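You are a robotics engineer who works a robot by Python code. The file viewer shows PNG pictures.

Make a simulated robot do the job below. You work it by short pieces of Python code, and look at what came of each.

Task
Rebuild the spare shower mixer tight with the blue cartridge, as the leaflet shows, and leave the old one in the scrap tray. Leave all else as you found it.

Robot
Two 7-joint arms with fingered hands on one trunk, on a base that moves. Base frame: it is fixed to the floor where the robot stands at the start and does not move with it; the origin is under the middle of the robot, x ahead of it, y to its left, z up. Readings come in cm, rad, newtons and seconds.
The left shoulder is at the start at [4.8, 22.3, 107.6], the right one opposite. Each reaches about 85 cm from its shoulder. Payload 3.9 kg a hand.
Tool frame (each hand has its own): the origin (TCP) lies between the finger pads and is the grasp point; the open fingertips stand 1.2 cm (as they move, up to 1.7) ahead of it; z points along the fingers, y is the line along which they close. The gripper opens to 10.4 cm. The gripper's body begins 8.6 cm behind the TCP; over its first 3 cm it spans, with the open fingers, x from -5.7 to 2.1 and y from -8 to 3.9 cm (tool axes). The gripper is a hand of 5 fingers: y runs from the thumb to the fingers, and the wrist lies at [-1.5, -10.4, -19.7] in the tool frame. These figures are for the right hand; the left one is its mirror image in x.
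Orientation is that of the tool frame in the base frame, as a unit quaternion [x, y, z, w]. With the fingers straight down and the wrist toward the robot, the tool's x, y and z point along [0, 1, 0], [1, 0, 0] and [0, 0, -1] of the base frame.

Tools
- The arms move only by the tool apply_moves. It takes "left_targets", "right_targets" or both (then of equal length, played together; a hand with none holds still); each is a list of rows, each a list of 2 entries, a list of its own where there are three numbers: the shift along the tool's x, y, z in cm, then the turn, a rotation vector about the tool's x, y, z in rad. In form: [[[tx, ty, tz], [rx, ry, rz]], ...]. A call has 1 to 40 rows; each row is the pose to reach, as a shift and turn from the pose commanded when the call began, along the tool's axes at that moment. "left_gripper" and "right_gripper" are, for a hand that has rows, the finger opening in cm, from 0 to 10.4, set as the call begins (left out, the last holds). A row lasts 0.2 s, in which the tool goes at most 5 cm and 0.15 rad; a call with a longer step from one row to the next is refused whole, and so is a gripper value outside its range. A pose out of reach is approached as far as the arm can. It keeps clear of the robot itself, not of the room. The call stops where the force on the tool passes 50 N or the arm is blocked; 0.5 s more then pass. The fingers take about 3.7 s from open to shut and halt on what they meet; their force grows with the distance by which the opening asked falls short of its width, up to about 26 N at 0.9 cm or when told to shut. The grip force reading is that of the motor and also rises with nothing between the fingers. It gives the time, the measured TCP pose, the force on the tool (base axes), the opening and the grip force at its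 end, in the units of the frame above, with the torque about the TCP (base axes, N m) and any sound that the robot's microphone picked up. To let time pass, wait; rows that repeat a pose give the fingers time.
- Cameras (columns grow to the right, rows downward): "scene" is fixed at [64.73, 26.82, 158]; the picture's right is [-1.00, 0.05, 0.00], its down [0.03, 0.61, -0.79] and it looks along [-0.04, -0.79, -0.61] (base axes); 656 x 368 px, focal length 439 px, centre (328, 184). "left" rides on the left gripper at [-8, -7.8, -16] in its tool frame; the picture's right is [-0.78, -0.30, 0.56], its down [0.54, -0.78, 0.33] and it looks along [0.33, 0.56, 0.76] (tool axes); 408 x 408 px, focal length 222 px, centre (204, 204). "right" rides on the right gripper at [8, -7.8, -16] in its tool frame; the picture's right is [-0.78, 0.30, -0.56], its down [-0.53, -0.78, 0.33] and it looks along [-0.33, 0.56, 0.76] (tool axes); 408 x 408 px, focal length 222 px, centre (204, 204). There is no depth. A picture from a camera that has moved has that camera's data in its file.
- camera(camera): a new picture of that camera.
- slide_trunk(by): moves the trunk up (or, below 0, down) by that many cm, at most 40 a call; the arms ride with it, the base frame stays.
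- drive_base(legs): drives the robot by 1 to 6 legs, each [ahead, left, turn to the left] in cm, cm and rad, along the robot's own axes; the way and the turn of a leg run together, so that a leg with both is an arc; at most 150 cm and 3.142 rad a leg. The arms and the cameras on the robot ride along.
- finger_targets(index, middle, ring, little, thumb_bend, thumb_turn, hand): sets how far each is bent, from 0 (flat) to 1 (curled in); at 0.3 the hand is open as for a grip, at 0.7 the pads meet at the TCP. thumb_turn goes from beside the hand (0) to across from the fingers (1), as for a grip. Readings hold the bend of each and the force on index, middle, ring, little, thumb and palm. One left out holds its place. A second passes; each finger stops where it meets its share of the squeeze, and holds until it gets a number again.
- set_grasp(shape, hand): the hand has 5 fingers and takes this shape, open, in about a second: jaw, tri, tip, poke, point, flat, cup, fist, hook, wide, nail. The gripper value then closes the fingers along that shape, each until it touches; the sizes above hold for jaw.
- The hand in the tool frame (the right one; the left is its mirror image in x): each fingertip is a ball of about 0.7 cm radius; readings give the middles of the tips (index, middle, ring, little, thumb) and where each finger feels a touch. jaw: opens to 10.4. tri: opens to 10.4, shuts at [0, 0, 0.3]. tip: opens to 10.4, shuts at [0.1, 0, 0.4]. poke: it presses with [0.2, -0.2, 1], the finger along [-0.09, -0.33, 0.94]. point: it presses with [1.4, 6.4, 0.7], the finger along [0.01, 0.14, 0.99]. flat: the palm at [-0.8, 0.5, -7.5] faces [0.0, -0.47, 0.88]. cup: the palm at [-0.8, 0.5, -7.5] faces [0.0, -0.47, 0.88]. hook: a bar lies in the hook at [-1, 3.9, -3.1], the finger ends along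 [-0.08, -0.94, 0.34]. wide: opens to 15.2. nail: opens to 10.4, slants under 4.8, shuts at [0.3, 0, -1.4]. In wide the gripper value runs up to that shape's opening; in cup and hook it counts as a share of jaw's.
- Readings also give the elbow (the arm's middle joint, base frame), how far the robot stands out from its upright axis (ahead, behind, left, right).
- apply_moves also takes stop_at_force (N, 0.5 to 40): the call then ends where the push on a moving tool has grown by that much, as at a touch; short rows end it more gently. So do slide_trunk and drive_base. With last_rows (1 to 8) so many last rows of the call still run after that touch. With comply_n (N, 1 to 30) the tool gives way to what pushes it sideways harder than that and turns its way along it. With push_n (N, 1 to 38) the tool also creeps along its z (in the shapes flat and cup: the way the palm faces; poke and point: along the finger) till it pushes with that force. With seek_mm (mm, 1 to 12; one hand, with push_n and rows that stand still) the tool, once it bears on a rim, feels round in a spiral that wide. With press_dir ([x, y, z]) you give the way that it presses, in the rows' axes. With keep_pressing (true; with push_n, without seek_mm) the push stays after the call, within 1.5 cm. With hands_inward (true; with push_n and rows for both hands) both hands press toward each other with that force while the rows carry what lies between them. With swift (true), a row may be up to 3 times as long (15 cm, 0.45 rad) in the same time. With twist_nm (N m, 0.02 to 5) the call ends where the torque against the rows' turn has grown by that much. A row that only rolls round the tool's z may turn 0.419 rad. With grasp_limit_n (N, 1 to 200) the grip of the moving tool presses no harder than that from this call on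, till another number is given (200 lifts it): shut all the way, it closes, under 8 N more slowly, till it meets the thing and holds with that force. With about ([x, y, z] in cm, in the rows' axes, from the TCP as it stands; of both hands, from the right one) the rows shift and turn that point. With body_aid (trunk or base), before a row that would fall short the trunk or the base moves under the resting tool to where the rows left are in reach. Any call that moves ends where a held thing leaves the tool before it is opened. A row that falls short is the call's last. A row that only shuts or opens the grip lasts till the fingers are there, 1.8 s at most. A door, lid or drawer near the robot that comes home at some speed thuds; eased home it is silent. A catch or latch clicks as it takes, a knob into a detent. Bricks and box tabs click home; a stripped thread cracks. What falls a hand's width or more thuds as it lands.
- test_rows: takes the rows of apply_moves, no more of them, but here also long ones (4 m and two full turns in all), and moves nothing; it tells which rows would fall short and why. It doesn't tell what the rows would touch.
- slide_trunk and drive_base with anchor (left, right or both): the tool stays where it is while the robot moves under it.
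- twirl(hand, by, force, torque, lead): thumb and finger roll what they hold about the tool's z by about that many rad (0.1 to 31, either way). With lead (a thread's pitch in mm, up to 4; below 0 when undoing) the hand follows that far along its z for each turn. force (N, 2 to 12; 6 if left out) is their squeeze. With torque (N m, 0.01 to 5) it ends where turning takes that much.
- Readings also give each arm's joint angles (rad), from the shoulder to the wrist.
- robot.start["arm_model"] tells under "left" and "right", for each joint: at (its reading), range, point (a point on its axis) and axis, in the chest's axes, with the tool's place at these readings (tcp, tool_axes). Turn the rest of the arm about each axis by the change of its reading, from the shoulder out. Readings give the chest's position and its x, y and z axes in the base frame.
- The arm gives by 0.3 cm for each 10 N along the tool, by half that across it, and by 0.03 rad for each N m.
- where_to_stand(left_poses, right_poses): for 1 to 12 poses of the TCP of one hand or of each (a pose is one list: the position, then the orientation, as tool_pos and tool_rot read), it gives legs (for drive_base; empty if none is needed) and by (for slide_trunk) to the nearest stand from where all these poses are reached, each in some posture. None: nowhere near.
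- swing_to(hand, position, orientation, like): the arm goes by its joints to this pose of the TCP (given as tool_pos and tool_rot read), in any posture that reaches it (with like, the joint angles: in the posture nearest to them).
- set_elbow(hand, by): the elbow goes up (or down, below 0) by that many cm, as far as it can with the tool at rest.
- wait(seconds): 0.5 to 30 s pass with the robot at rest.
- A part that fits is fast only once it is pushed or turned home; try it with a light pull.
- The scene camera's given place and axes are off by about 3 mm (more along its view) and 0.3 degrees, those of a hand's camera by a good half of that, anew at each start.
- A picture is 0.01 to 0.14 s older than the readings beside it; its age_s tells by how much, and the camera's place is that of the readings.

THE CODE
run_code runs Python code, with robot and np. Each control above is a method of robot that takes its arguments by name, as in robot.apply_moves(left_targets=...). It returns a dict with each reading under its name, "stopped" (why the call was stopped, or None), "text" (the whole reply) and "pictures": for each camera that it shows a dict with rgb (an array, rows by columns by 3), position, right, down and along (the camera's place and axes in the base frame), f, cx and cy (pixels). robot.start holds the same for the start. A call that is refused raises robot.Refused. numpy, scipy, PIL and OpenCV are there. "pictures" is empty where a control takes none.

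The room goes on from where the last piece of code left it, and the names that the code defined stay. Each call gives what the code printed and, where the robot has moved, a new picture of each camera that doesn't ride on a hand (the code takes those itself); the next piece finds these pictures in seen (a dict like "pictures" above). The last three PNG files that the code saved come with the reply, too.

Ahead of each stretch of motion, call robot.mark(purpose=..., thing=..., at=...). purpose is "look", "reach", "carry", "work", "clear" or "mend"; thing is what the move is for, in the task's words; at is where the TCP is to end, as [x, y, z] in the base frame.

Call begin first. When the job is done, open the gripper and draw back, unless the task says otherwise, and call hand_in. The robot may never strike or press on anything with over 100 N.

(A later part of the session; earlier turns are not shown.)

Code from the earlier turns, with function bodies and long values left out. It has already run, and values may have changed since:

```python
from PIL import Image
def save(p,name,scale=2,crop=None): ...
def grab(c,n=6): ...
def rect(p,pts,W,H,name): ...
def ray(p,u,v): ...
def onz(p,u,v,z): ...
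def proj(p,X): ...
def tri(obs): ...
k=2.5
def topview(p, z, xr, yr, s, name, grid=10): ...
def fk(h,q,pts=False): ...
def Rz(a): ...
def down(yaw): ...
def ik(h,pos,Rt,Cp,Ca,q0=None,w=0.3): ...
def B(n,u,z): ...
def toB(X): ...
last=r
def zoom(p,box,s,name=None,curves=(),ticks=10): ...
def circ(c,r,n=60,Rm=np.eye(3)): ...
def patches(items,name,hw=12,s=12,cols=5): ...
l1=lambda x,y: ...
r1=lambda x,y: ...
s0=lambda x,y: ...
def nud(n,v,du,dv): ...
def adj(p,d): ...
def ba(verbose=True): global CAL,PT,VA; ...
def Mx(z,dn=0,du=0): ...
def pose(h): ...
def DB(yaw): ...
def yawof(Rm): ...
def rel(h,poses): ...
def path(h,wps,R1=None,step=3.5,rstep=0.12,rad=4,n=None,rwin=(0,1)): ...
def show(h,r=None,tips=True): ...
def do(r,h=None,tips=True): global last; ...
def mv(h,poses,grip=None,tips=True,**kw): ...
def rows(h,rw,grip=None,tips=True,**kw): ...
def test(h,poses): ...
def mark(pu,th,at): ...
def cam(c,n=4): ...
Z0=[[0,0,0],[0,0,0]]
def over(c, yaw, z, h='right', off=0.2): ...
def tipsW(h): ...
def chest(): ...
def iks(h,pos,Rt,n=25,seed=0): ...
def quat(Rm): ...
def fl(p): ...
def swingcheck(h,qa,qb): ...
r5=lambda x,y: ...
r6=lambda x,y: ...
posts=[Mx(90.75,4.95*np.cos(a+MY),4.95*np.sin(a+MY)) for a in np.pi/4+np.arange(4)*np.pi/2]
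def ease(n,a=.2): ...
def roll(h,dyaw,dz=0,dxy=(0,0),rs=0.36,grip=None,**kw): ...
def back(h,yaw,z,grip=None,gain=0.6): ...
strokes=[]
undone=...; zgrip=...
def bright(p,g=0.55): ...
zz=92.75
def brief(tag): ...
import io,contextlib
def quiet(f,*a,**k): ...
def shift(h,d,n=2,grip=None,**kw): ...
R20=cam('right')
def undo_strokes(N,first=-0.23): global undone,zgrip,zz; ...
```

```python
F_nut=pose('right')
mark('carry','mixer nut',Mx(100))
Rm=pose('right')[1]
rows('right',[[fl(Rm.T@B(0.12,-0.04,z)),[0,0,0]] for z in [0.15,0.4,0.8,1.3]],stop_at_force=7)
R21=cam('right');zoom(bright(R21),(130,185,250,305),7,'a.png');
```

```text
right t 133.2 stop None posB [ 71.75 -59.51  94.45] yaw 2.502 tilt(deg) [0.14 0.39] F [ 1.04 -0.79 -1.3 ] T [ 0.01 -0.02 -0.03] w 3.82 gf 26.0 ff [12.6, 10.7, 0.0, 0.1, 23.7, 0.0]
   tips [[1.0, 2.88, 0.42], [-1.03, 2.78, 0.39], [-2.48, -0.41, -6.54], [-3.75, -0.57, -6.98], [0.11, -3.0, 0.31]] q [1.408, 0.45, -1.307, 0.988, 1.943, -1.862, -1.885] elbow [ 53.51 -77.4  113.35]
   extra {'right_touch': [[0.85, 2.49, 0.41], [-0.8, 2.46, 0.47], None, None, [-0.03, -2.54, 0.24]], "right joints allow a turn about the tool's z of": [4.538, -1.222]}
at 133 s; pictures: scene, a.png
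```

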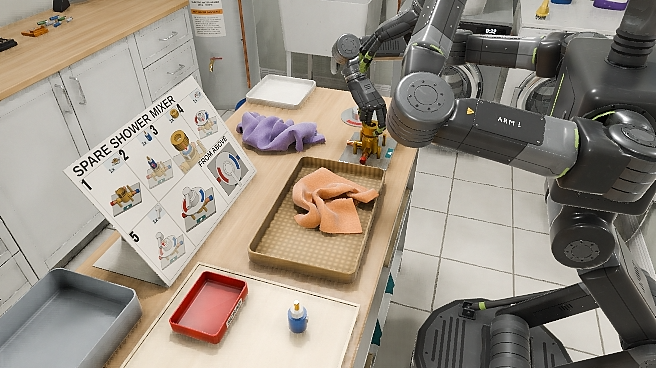

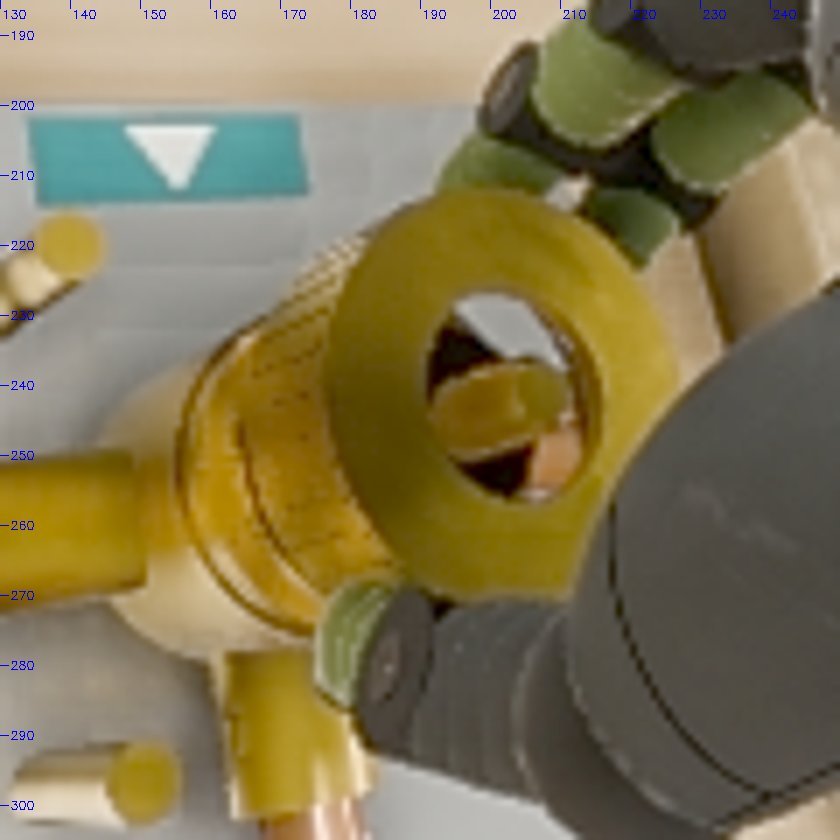

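```python
F_nut2=pose('right')
PARK=B(66,-77,95.5)
mark('carry','mixer nut',PARK)
p0,R0=pose('right')
ps=path('right',[np.r_[p0[:2],102],PARK+[0,0,0]],DB(1.0),step=3,rad=3,rstep=0.135,rwin=(0.12,1))
print([np.round(toB(p),1) for p,_ in ps[:9]])
test('right',ps)
mv('right',ps)
R22=cam('right');L22=cam('left');S22=cam('scene')
zoom(R22,(140,60,270,190),8,'a.png')
Image.fromarray(np.hstack([zoom(L22,(308,165,388,245),10,None),zoom(S22,(345,115,395,165),16,None)])).save('b.png')
```

```text
[array([ 71.7, -59.5,  94.8]), array([ 71.7, -59.5,  95.7]), array([ 71.7, -59.5,  97.2]), array([ 71.7, -59.5,  99.2]), array([ 71.5, -60.2, 101. ]), array([ 70.9, -62. , 101.1]), array([ 70.3, -63.8, 100.4]), array([ 69.7, -65.6,  99.7]), array([ 69.2, -67.4,  99.1])]
test: every row is in reach
right fingertips at the last pose, as now bent (base frame): [[37.2, -92.5, 95.0], [38.2, -94.1, 95.0], [36.6, -97.2, 102.0], [37.1, -98.3, 102.4], [33.0, -96.7, 95.1]]
right t 136.8 stop None posB [ 65.91 -77.2   95.43] yaw 1.008 tilt(deg) [-0.24 -0.09] F [ 0.85  0.31 -1.4 ] T [0.02 0.02 0.02] w 3.8 gf 26.0 ff [13.4, 13.0, 0.1, 0.1, 25.2, 0.1]
   tips [[1.0, 2.82, 0.36], [-0.8, 2.87, 0.39], [-2.48, -0.41, -6.54], [-3.75, -0.57, -6.98], [0.01, -3.01, 0.29]] q [1.211, 1.33, -1.208, 1.745, 1.88, -1.054, -0.716] elbow [ 33.   -96.15 115.48]
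   extra {'right_touch': [[0.74, 2.52, 0.42], [-0.65, 2.5, 0.41], None, None, [0.05, -2.5, 0.32]], "right joints allow a turn about the tool's z of": [3.142, -2.618]}
at 137 s; pictures: scene, a.png, b.png
```

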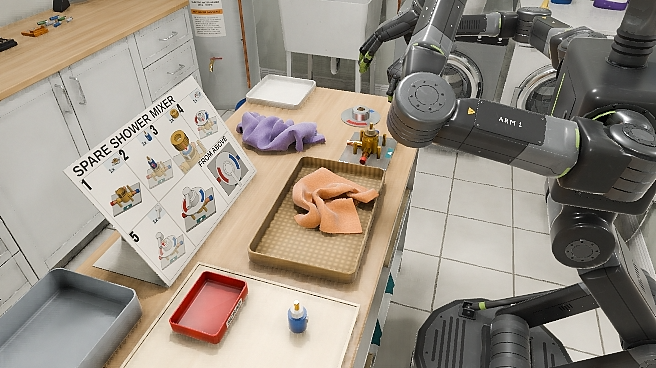

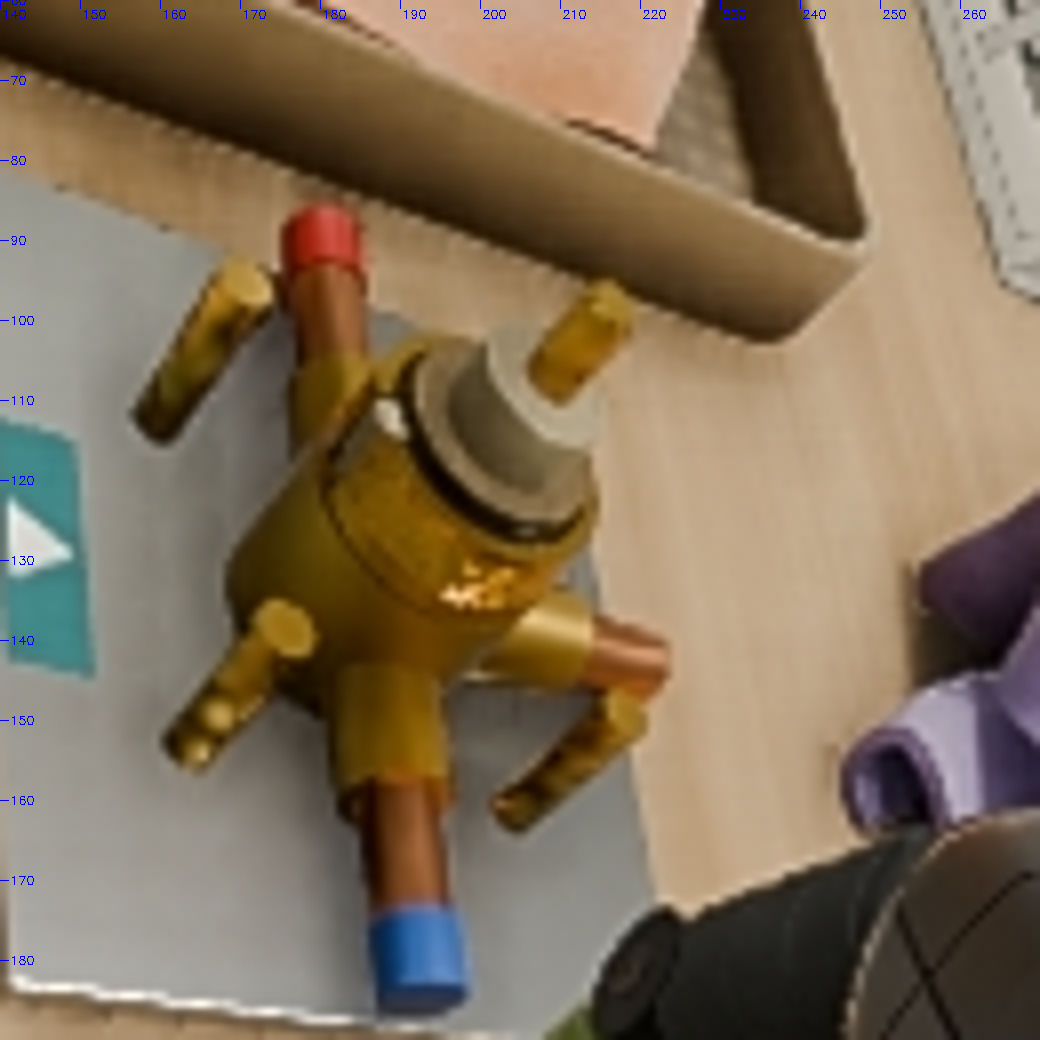

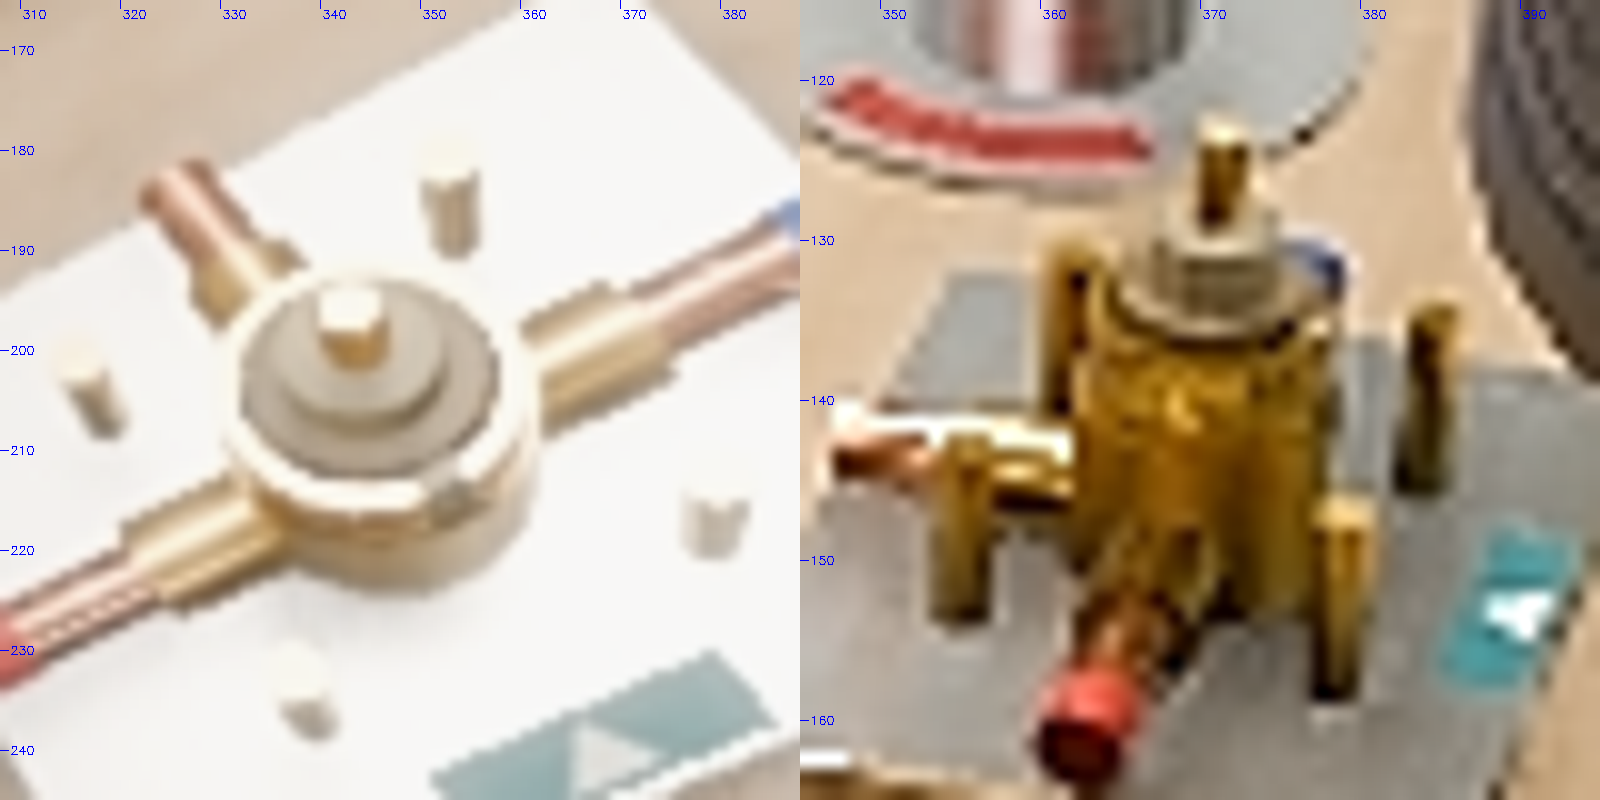

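```python
def cartcv(c,ztop,Rm=np.eye(3)):
    # ztop: stem top
    b=np.array([c[0],c[1],ztop])
    f=lambda d:b-Rm[:,2]*d
    return [(circ(f(0),0.45,12,Rm),(255,0,255)),circ(f(1.95),1.2,30,Rm),(circ(f(3.15),1.2,30,Rm),(0,0,255)),(circ(f(3.15),1.75,40,Rm),(255,0,0))]
cvC=cartcv(Mx(0),95.65)+[(circ(Mx(92.25),2.25),(0,255,255))]+[circ(p,0.5,12) for p in posts]
zoom(R22,(160,85,240,165),12,'a.png',cvC)
Image.fromarray(np.hstack([zoom(L22,(308,165,388,245),10,None,cvC),zoom(S22,(345,115,395,165),16,None,cvC)])).save('b.png')
Cp1,Ca1=chest();q=np.array(last['left_joint angles'])
for p,y in [(Mx(100),-0.7),(Mx(93.5),-0.7),(Mx(93.5),-0.9),(Mx(103),-0.9),(B(88,4,100),0.0),(B(88,4,92),0.0),(B(71,2.8,92),-0.7),(B(71,2.8,92),-1.0)]:
    q,e,mg,el=ik('left',p,DB(y),Cp1,Ca1,q0=q,w=0.1);print(toB(p),y,q,'%.2f %.2f'%(e,mg),toB(el))
# scrap tray
for nm,ob in [('nl',[('S',541/k,843/k),('L0',643/k,193/k),('R0',377/k,90/k)]),('nr',[('S',618/k,702/k),('L0',795/k,108/k),('R0',452/k,197/k)]),('fr',[('S',510/k,678/k),('L0',771/k,39/k),('R0',504/k,176/k)]),('fl',[('S',423/k,805/k),('L0',630/k,124/k),('R0',437/k,86/k)])]:
    X,e=tri([(VA[v],u,w) for v,u,w in ob]);print(nm,toB(X),e)
BC=PT['stem']
cb=cartcv(BC,BC[2])+[(circ([BC[0],BC[1],86.75],1.75,40),(255,0,0))]
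Image.fromarray(np.hstack([zoom(VA['L0'],(285,75,330,125),11,None,cb),zoom(VA['R0'],(112,45,157,95),11,None,cb),zoom(VA['S'],(275,292,320,342),11,None,cb)])).save('c.png')
```

```text
[ 71.62 -59.4  100.  ] -0.7 [ 1.57  0.   -1.49  1.37  1.11 -1.14  0.74] 0.00 0.41 [ 56.42 -22.41 117.7 ]
[ 71.62 -59.4   93.5 ] -0.7 [ 1.41  0.   -1.48  1.35  0.95 -1.11  0.73] 0.00 0.40 [ 55.83 -22.52 112.3 ]
[ 71.62 -59.4   93.5 ] -0.9 [ 1.39  0.02 -1.44  1.32  1.07 -1.04  0.44] 0.00 0.42 [ 55.76 -21.9  111.8 ]
[ 71.62 -59.4  103.  ] -0.9 [ 1.61  0.02 -1.45  1.32  1.28 -1.1   0.45] 0.00 0.42 [ 56.45 -21.85 119.14]
[ 88.   4. 100.] 0.0 [ 1.45  0.79 -1.11  0.78  1.29 -1.09 -0.08] 0.00 0.74 [ 47.79   1.55 115.59]
[88.  4. 92.] 0.0 [ 1.24  0.75 -0.93  0.74  1.18 -0.99 -0.13] 0.00 0.70 [ 47.67   0.51 110.83]
[71.   2.8 92. ] -0.7 [ 0.82  1.22 -0.71  1.37  1.73 -1.13 -0.75] 0.00 0.88 [ 33.7    9.74 110.68]
[71.   2.8 92. ] -1.0 [ 0.95  1.14 -0.79  1.18  1.84 -1.32 -1.12] 0.00 0.68 [ 36.58   8.58 110.5 ]
nl [83.02 10.84 89.74] [array([-0.2, -1. ]), array([-0.7, -0.4]), array([-0.8,  0.8])]
nr [82.82 -1.61 89.92] [array([0.8, 1.4]), array([-0.3, -0. ]), array([ 1.3, -0.1])]
fr [92.21 -1.38 90.03] [array([0.9, 0.5]), array([-1.7, -0.1]), array([0.6, 0.9])]
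fl [92.56 10.83 89.79] [array([-0.2, -0.1]), array([ 0.3, -0.3]), array([-0.3, -0.1])]
at 137 s; pictures: a.png, b.png, c.png
```

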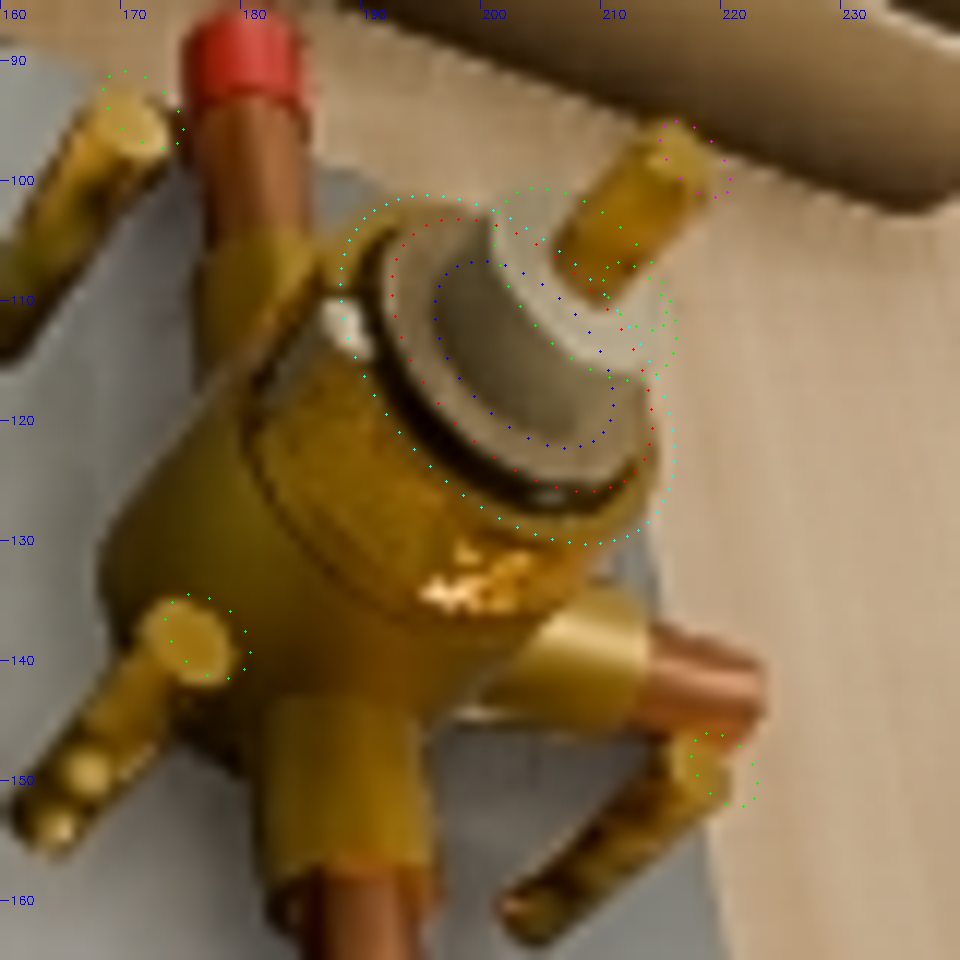

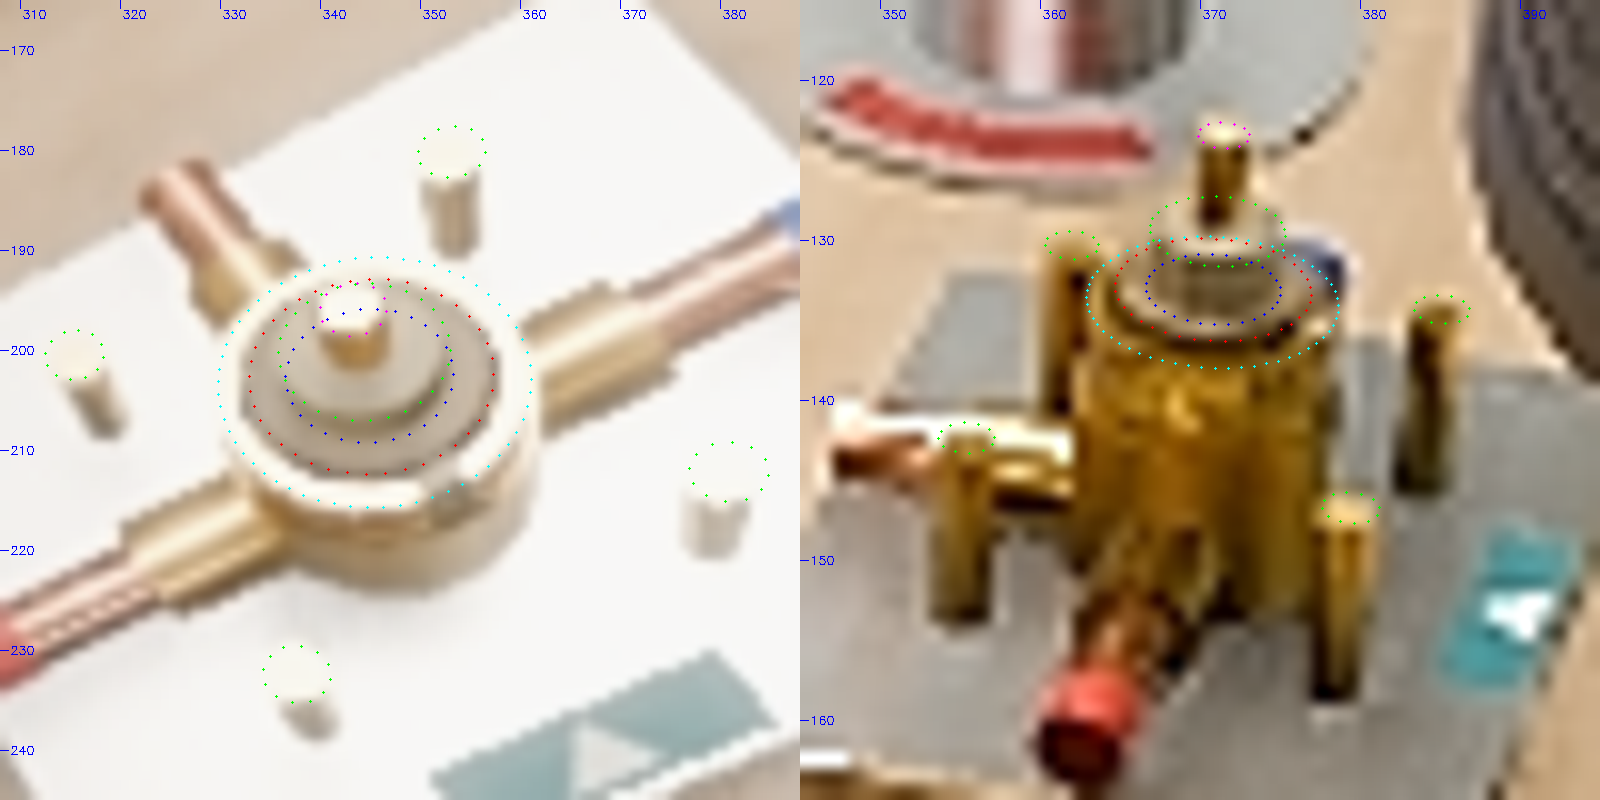

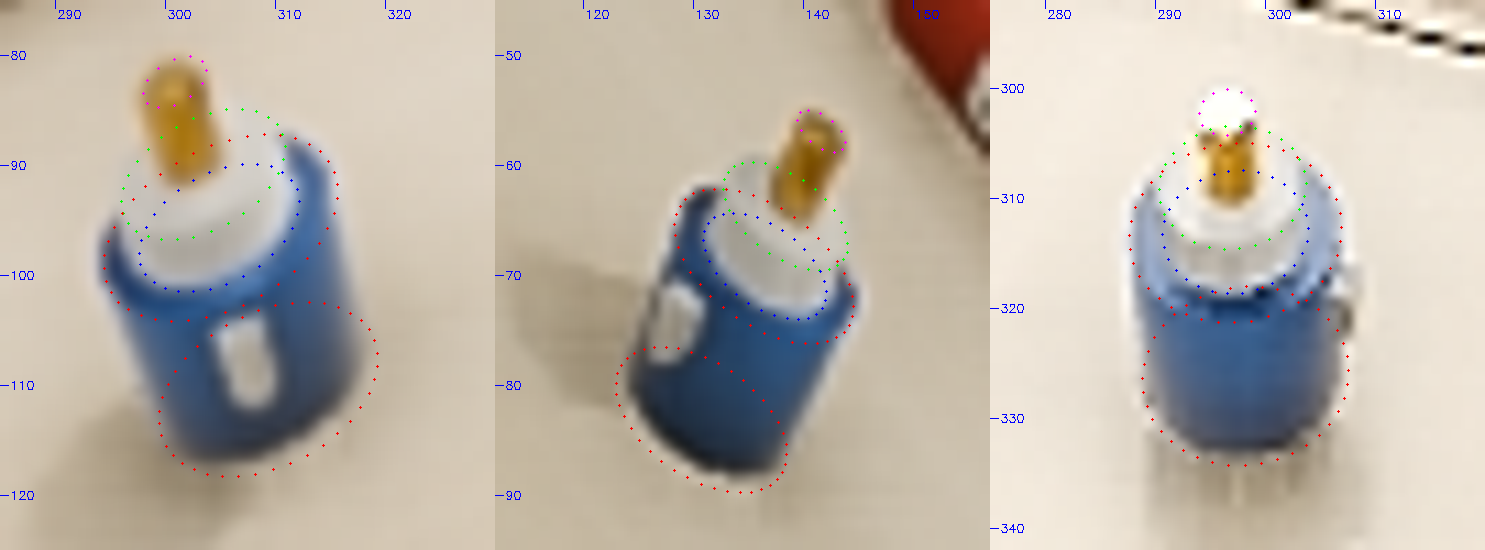

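```python
YC=-0.75
MN,MU=71.62,-59.43
mark('reach','old cartridge',Mx(93.65))
do(robot.set_grasp(shape='tri',hand='left'),'left')
ps=path('left',[Mx(102),Mx(93.8)],DB(YC),step=3,rad=5,rwin=(0,0.8))
t=test('left',ps)
if 'every row is in reach' in t['text']:
    mv('left',ps,grip=4.2)
    R23=cam('right');L23=cam('left')
    tp=[(t,(255,255,0)) for t in tipsW('left')]
    zoom(L23,(150,190,290,330),7,'a.png',cvC+tp);zoom(R23,(150,60,260,170),8,'b.png',cvC+tp)
```

```text
left t 137.7 stop None posB [ 65.4  -45.28 118.6 ] yaw 0.001 tilt(deg) [0.29 0.22] F [-0.31 -0.33 -0.4 ] T [-0.03 -0.01  0.  ] w 10.19 gf 0.0 ff [0.1, 0.0, 0.0, 0.0, 0.1, 0.0]
   tips [[-0.8, 5.82, 0.29], [0.83, 5.91, 0.45], [2.65, -0.66, -5.19], [3.68, -0.89, -5.73], [-0.05, -5.88, 0.2]] q [1.744, 0.157, -1.075, 1.738, 1.103, -2.012, 1.349] elbow [ 56.04 -16.58 124.14]
   extra {'right_touch': [[0.79, 2.55, 0.4], [-0.6, 2.49, 0.47], None, None, [0.09, -2.44, 0.37]]}
test: every row is in reach
left fingertips at the last pose, as now bent (base frame): [[48.5, -86.0, 93.6], [50.1, -85.3, 93.5], [48.7, -78.6, 99.1], [49.5, -77.9, 99.6], [44.0, -75.1, 93.7]]
left t 141.5 stop None posB [ 71.61 -59.57  93.95] yaw -0.749 tilt(deg) [-0.32  0.06] F [ 0.17  0.7  -0.2 ] T [-0.01  0.02 -0.01] w 4.19 gf 0.0 ff [0.1, 0.0, 0.0, 0.1, 0.0, 0.1]
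   tips [[-0.87, 2.82, 0.38], [0.95, 2.74, 0.34], [2.48, -0.67, -5.58], [3.7, -0.81, -6.31], [0.04, -2.9, 0.27]] q [1.424, 0.014, -1.484, 1.367, 0.991, -1.084, 0.684] elbow [ 55.71 -21.8  112.64]
   extra {'right_touch': [[0.82, 2.41, 0.41], [-0.62, 2.41, 0.36], None, None, [0.05, -2.51, 0.27]], "left joints allow a turn about the tool's z of": [1.396, -1.222]}
at 141 s; pictures: scene, a.png, b.png
```

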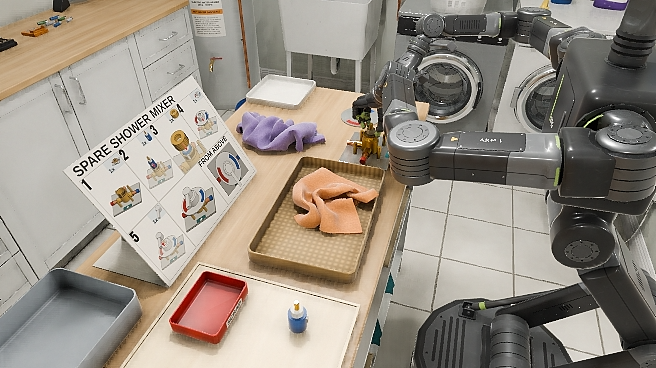

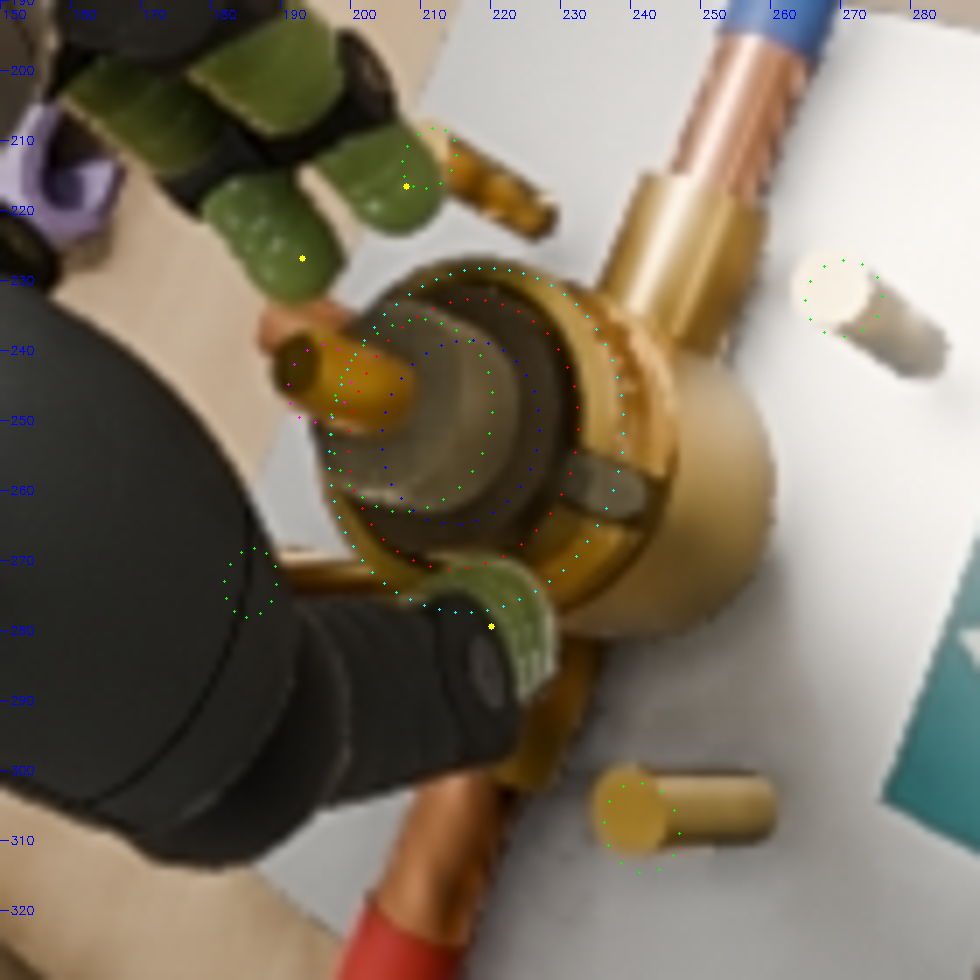

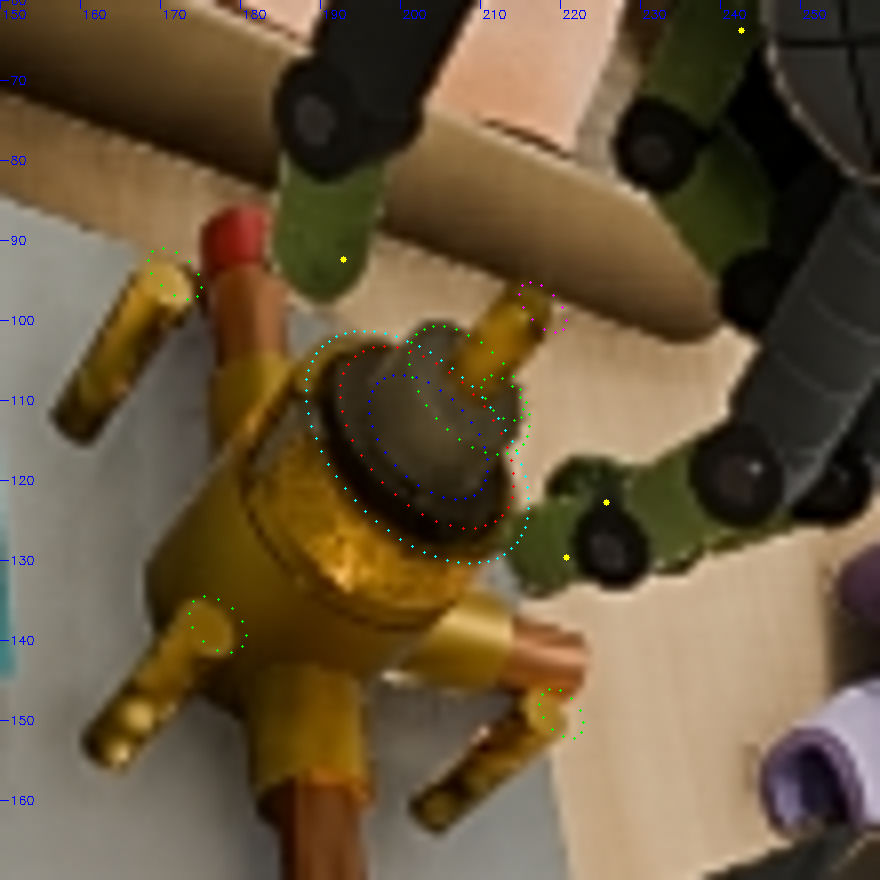

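```python
Rm=pose('left')[1];d=fl(Rm.T@B(0.0,0.1,-0.28))
rows('left',[[d,[0,0,0]]]*7,grip=0)
G_old=pose('left');L24=cam('left');R24=cam('right')
mark('work','old cartridge',Mx(100))
Rm=pose('left')[1]
rows('left',[[fl(Rm.T@B(0,0,z)),[0,0,0]] for z in [0.15,0.3,0.5,0.75,1.0]],stop_at_force=25)
L25=cam('left');R25=cam('right')
Image.fromarray(np.hstack([zoom(bright(p,.7),(165,200,275,310),7,None) for p in [L24,L25]])).save('a.png')
Image.fromarray(np.hstack([zoom(bright(p,.7),(160,75,245,160),9,None) for p in [R24,R25]])).save('b.png')
```

```text
left t 143.3 stop None posB [ 71.57 -59.51  93.75] yaw -0.749 tilt(deg) [-0.6  -0.13] F [ 2.13 -2.63  1.8 ] T [-0.13 -0.11 -0.02] w 1.9 gf 25.8 ff [13.4, 10.9, 0.0, 0.0, 18.3, 0.0]
   tips [[-0.92, 1.64, 0.53], [0.89, 1.97, 0.38], [2.52, -0.68, -5.89], [3.57, -0.83, -6.5], [-0.1, -1.51, 0.19]] q [1.419, 0.019, -1.485, 1.374, 0.983, -1.077, 0.688] elbow [ 55.94 -21.6  112.49]
   extra {'left_mean force': [0.56, -1.32, 1.02], 'left_touch': [[-0.54, 1.55, 1.13], [0.42, 1.83, 1.09], None, None, [-0.01, -0.96, 0.17]], 'right_mean force': [0.1, 0.2, -1.0], 'right_touch': [[0.84, 2.53, 0.42], [-0.57, 2.45, 0.33], None, None, [-0.01, -2.49, 0.27]], "left joints allow a turn about the tool's z of": [1.396, -1.222]}
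left t 144.8 stop None posB [ 71.63 -59.48  94.44] yaw -0.747 tilt(deg) [-0.35 -0.1 ] F [ 3.26 -2.21 -2.5 ] T [-0.12 -0.15 -0.01] w 1.72 gf 26.2 ff [12.6, 12.1, 0.0, 0.0, 20.9, 0.0]
   tips [[-1.01, 1.53, 0.54], [0.8, 2.08, 0.47], [2.49, -0.41, -6.54], [3.76, -0.58, -7.04], [-0.06, -1.39, 0.2]] q [1.429, 0.019, -1.475, 1.377, 0.993, -1.091, 0.686] elbow [ 55.85 -21.73 112.97]
   extra {'left_touch': [[-0.72, 1.65, 1.09], [0.41, 1.92, 1.2], None, None, [-0.04, -1.02, 0.19]], 'right_touch': [[0.83, 2.49, 0.44], [-0.6, 2.44, 0.34], None, None, [-0.03, -2.55, 0.3]], "left joints allow a turn about the tool's z of": [1.396, -1.222]}
at 145 s; pictures: scene, a.png, b.png
```

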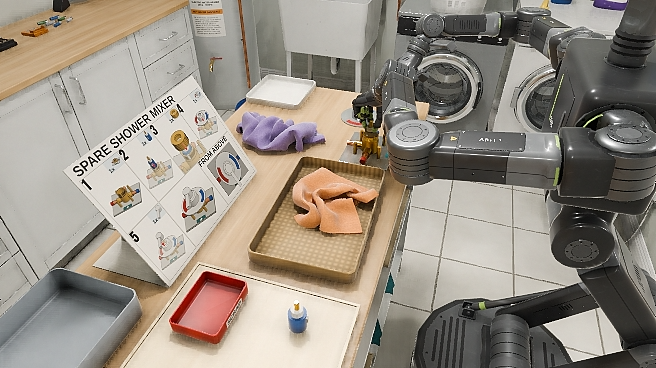

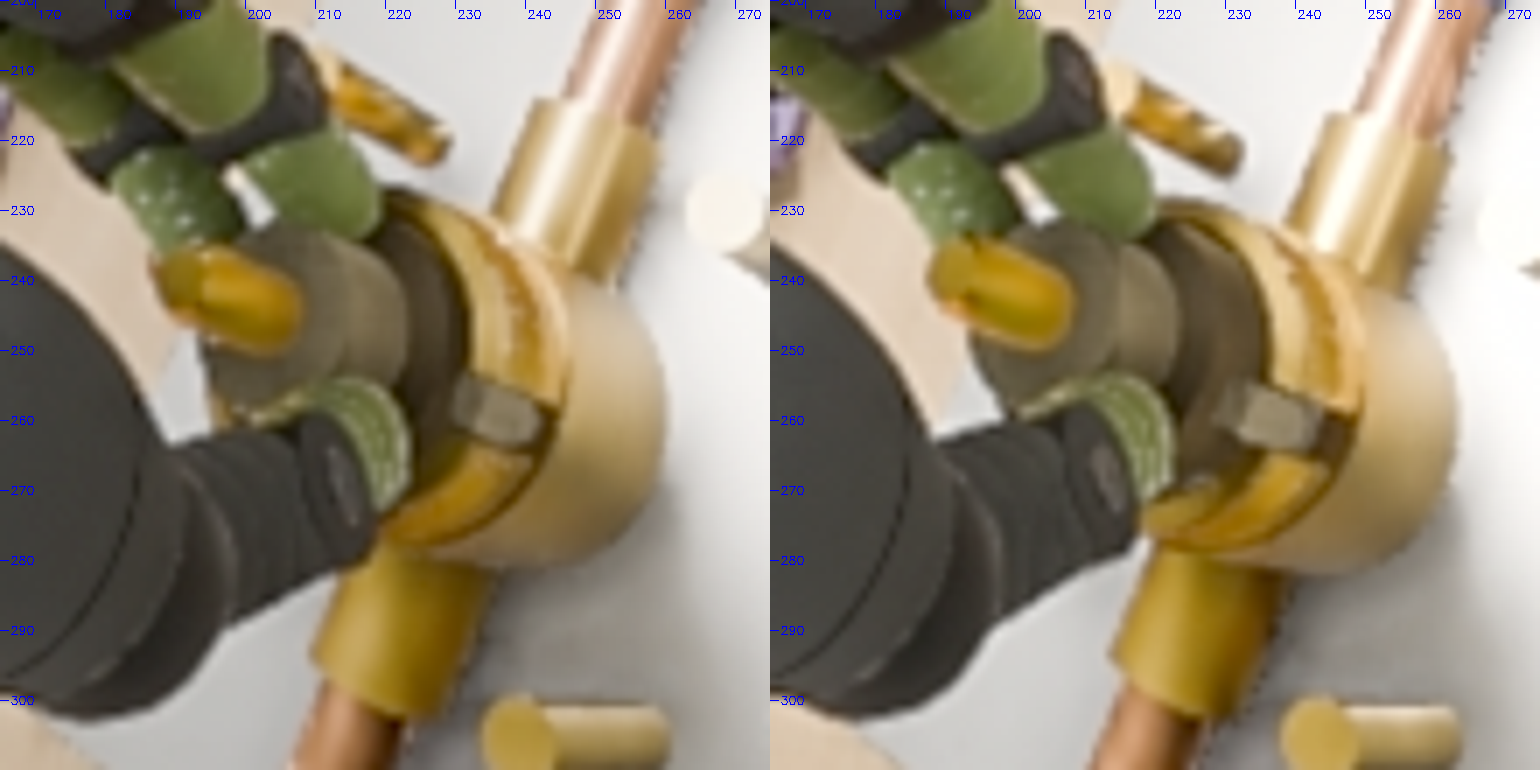

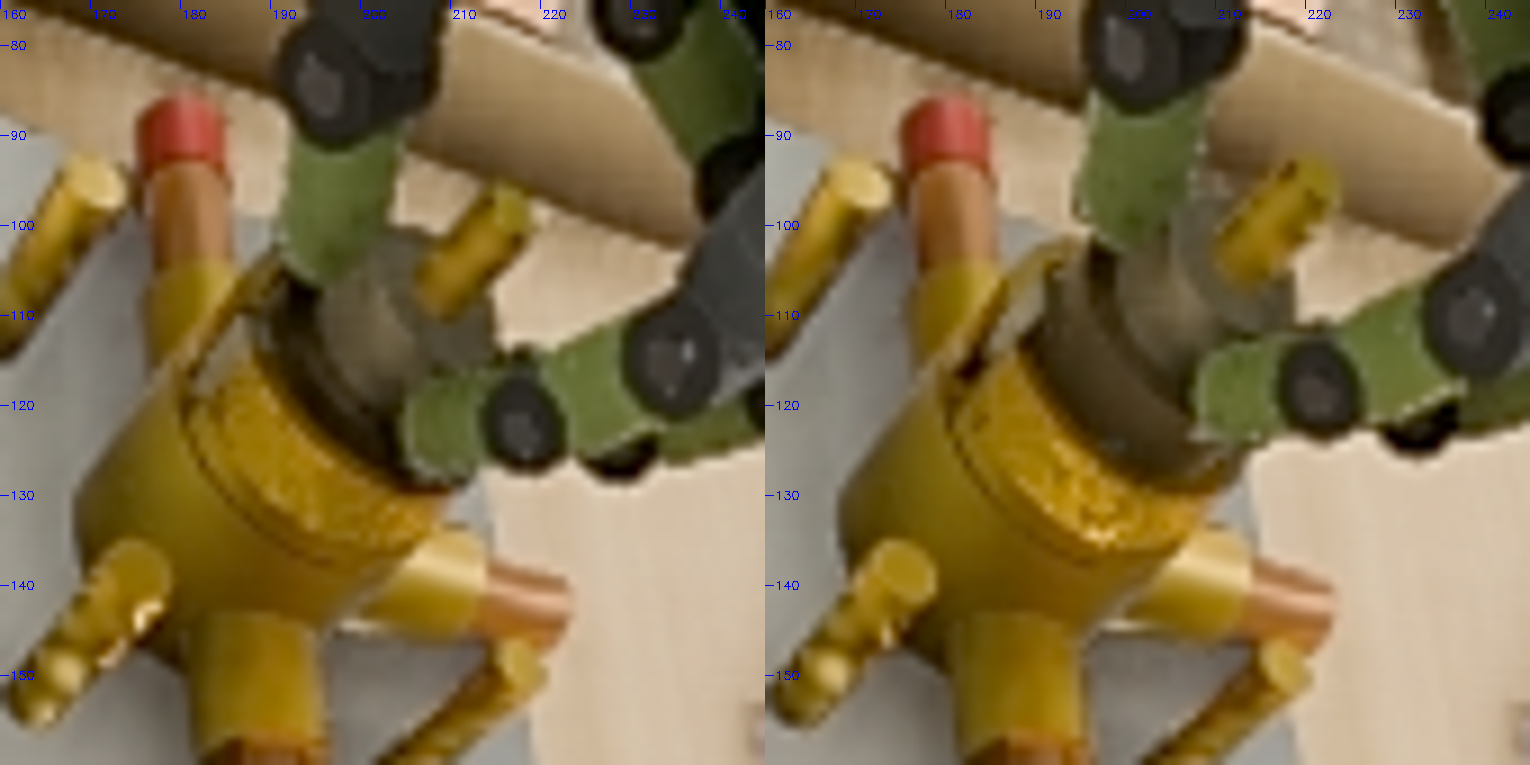

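```python
Rm=pose('left')[1]
rows('left',[[fl(Rm.T@B(0.08,-0.07,z)),[0,0,0]] for z in [0.4,1.0,1.8,2.8,3.8,4.8,5.5]])
L26=cam('left');R26=cam('right')
zoom(bright(L26,.7),(165,195,305,315),7,'a.png');zoom(bright(R26,.7),(150,40,280,170),8,'b.png');
```

```text
left t 146.6 stop None posB [ 71.63 -59.38 100.2 ] yaw -0.749 tilt(deg) [-0.13  0.19] F [-0.13  0.06  0.  ] T [-0.02 -0.01  0.03] w 1.73 gf 18.5 ff [10.6, 4.8, 0.0, 0.0, 16.1, 0.0]
   tips [[-0.96, 1.56, 0.43], [0.91, 1.74, 0.33], [2.49, -0.41, -6.54], [3.76, -0.58, -7.04], [-0.09, -1.39, 0.18]] q [1.525, 0.009, -1.419, 1.37, 1.087, -1.168, 0.656] elbow [ 56.43 -22.05 116.35]
   extra {'left_touch': [[-0.66, 1.61, 1.16], [0.65, 1.28, 0.35], None, None, [0.06, -1.02, 0.3]], 'right_touch': [[0.82, 2.54, 0.39], [-0.68, 2.45, 0.37], None, None, [-0.06, -2.52, 0.31]], "left joints allow a turn about the tool's z of": [1.396, -1.222]}
at 147 s; pictures: scene, a.png, b.png
```

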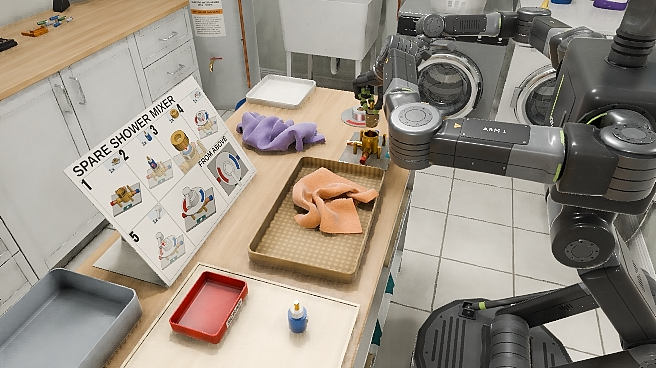

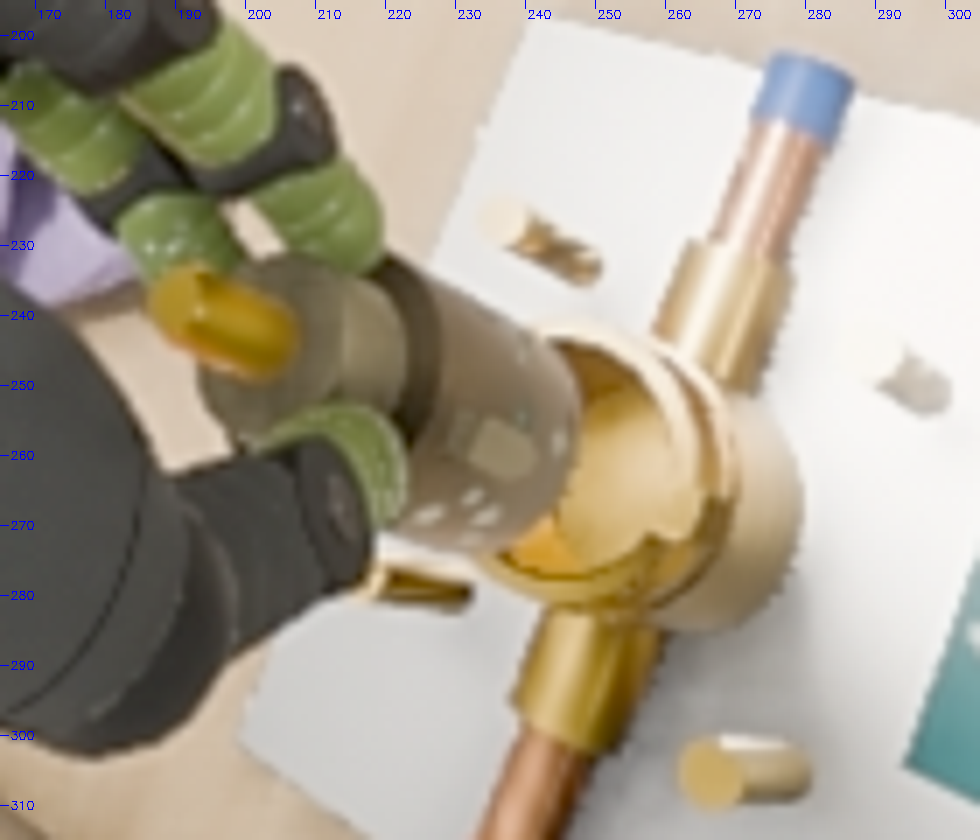

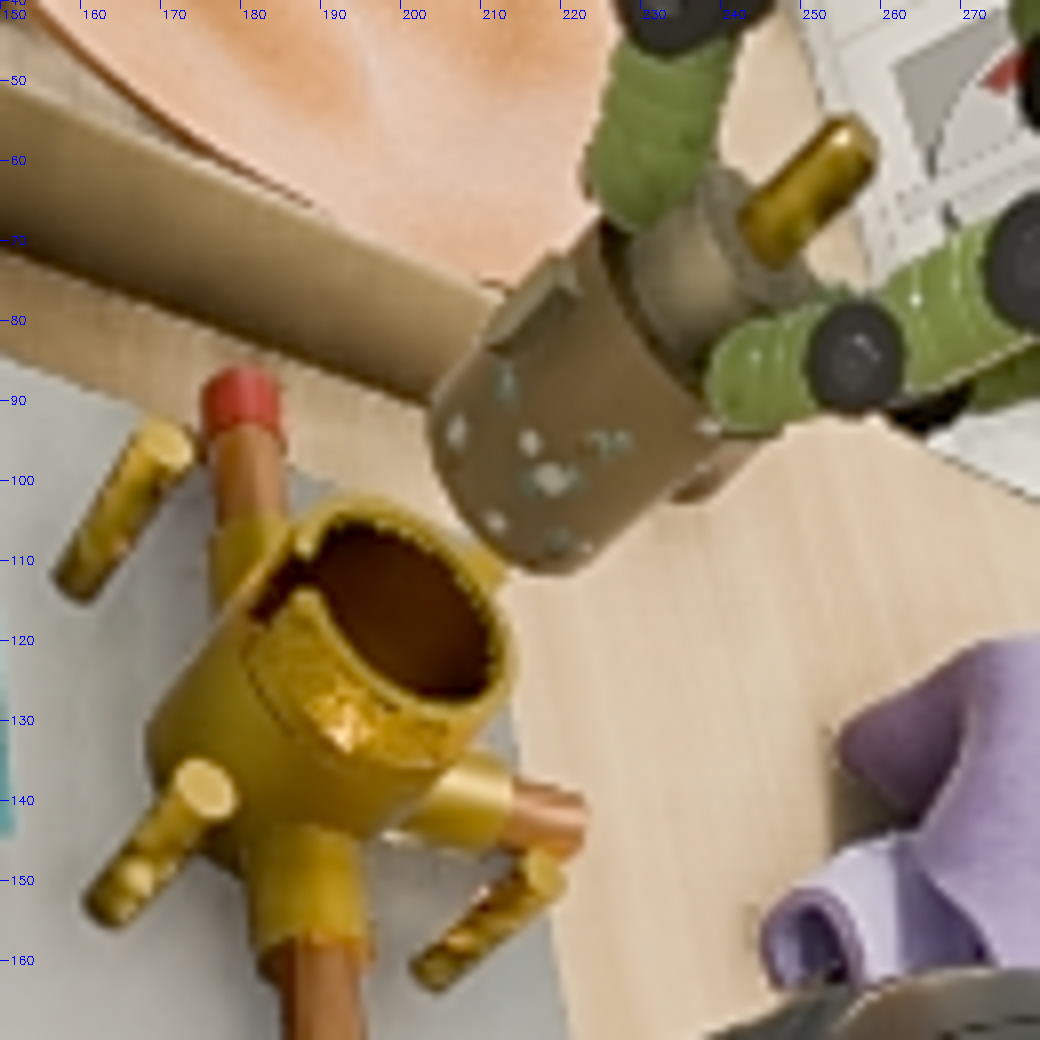

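```python
SC=B(87.6,4.7,0)
mark('carry','old cartridge',SC+[0,0,92.2])
p0,R0=pose('left')
ps=path('left',[B(73,-53,104),SC+[0,0,103],SC+[0,0,93.3]],DB(-0.4),step=4.2,rad=6)
t=test('left',ps);print(len(ps))
if 'every row is in reach' in t['text']:
    mv('left',ps)
    L27=cam('left');R27=cam('right')
    if not last['stopped']:
        shift('left',B(0,0,-2.1),n=7,stop_at_force=2.5)
    L28=cam('left');S28=cam('scene')
    zoom(L28,(0,0,408,408),2.5,'a.png',ticks=0);zoom(R27,(160,85,240,165),10,'b.png');
```

```text
test: every row is in reach
left fingertips at the last pose, as now bent (base frame): [[84.3, -27.6, 92.8], [85.7, -26.3, 93.0], [85.3, -23.7, 99.9], [85.9, -22.7, 100.4], [82.8, -24.9, 93.1]]
23
left t 152.4 stop None posB [87.75  4.48 93.2 ] yaw -0.405 tilt(deg) [0.   0.16] F [-0.46 -0.49 -1.1 ] T [-0.02 -0.01  0.02] w 0.9 gf 26.0 ff [0.1, 21.3, 0.0, 0.0, 23.8, 0.1]
   tips [[-0.66, -0.44, -0.21], [0.2, 2.24, 0.58], [2.49, -0.41, -6.54], [3.76, -0.58, -7.04], [0.37, -0.8, 0.12]] q [1.424, 0.634, -1.054, 0.302, 1.625, -1.105, -0.892] elbow [ 50.67  -2.42 114.2 ]
   extra {'left_touch': [None, [0.28, 1.93, 0.51], None, None, [0.04, -0.49, 0.13]], 'right_touch': [[0.8, 2.5, 0.39], [-0.6, 2.42, 0.37], None, None, [0.05, -2.5, 0.32]], "left joints allow a turn about the tool's z of": [0.0, -1.745]}
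left t 153.8 stop stopped in row 4 (left hand): the force on the tool changed by as much as was asked; the commanded pose now lies on the row's line, as far along as the tool got posB [87.51  4.6  92.79] yaw -0.405 tilt(deg) [-0.08  0.08] F [-0.85 -0.31  0.3 ] T [ 0.01 -0.04  0.02] w 0.71 gf 21.7 ff [0.1, 15.9, 0.0, 0.1, 22.1, 0.1]
   tips [[-0.61, -0.36, -0.04], [0.73, 2.05, 0.56], [2.49, -0.41, -6.54], [3.76, -0.58, -7.04], [0.32, -0.93, 0.19]] q [1.419, 0.625, -1.045, 0.284, 1.625, -1.1, -0.904] elbow [ 50.9   -2.62 114.43]
   extra {'left_touch': [None, [0.82, 1.72, 0.47], None, None, [0.34, -0.57, 0.28]], 'right_touch': [[0.81, 2.52, 0.4], [-0.58, 2.49, 0.5], None, None, [0.0, -2.57, 0.3]], "left joints allow a turn about the tool's z of": [0.0, -1.745], 'stopped in row 4 (left hand)': "the force on the tool changed by as much as was asked; the commanded pose now lies on the row's line, as far along as the tool got"}
at 154 s; pictures: scene, a.png, b.png
```

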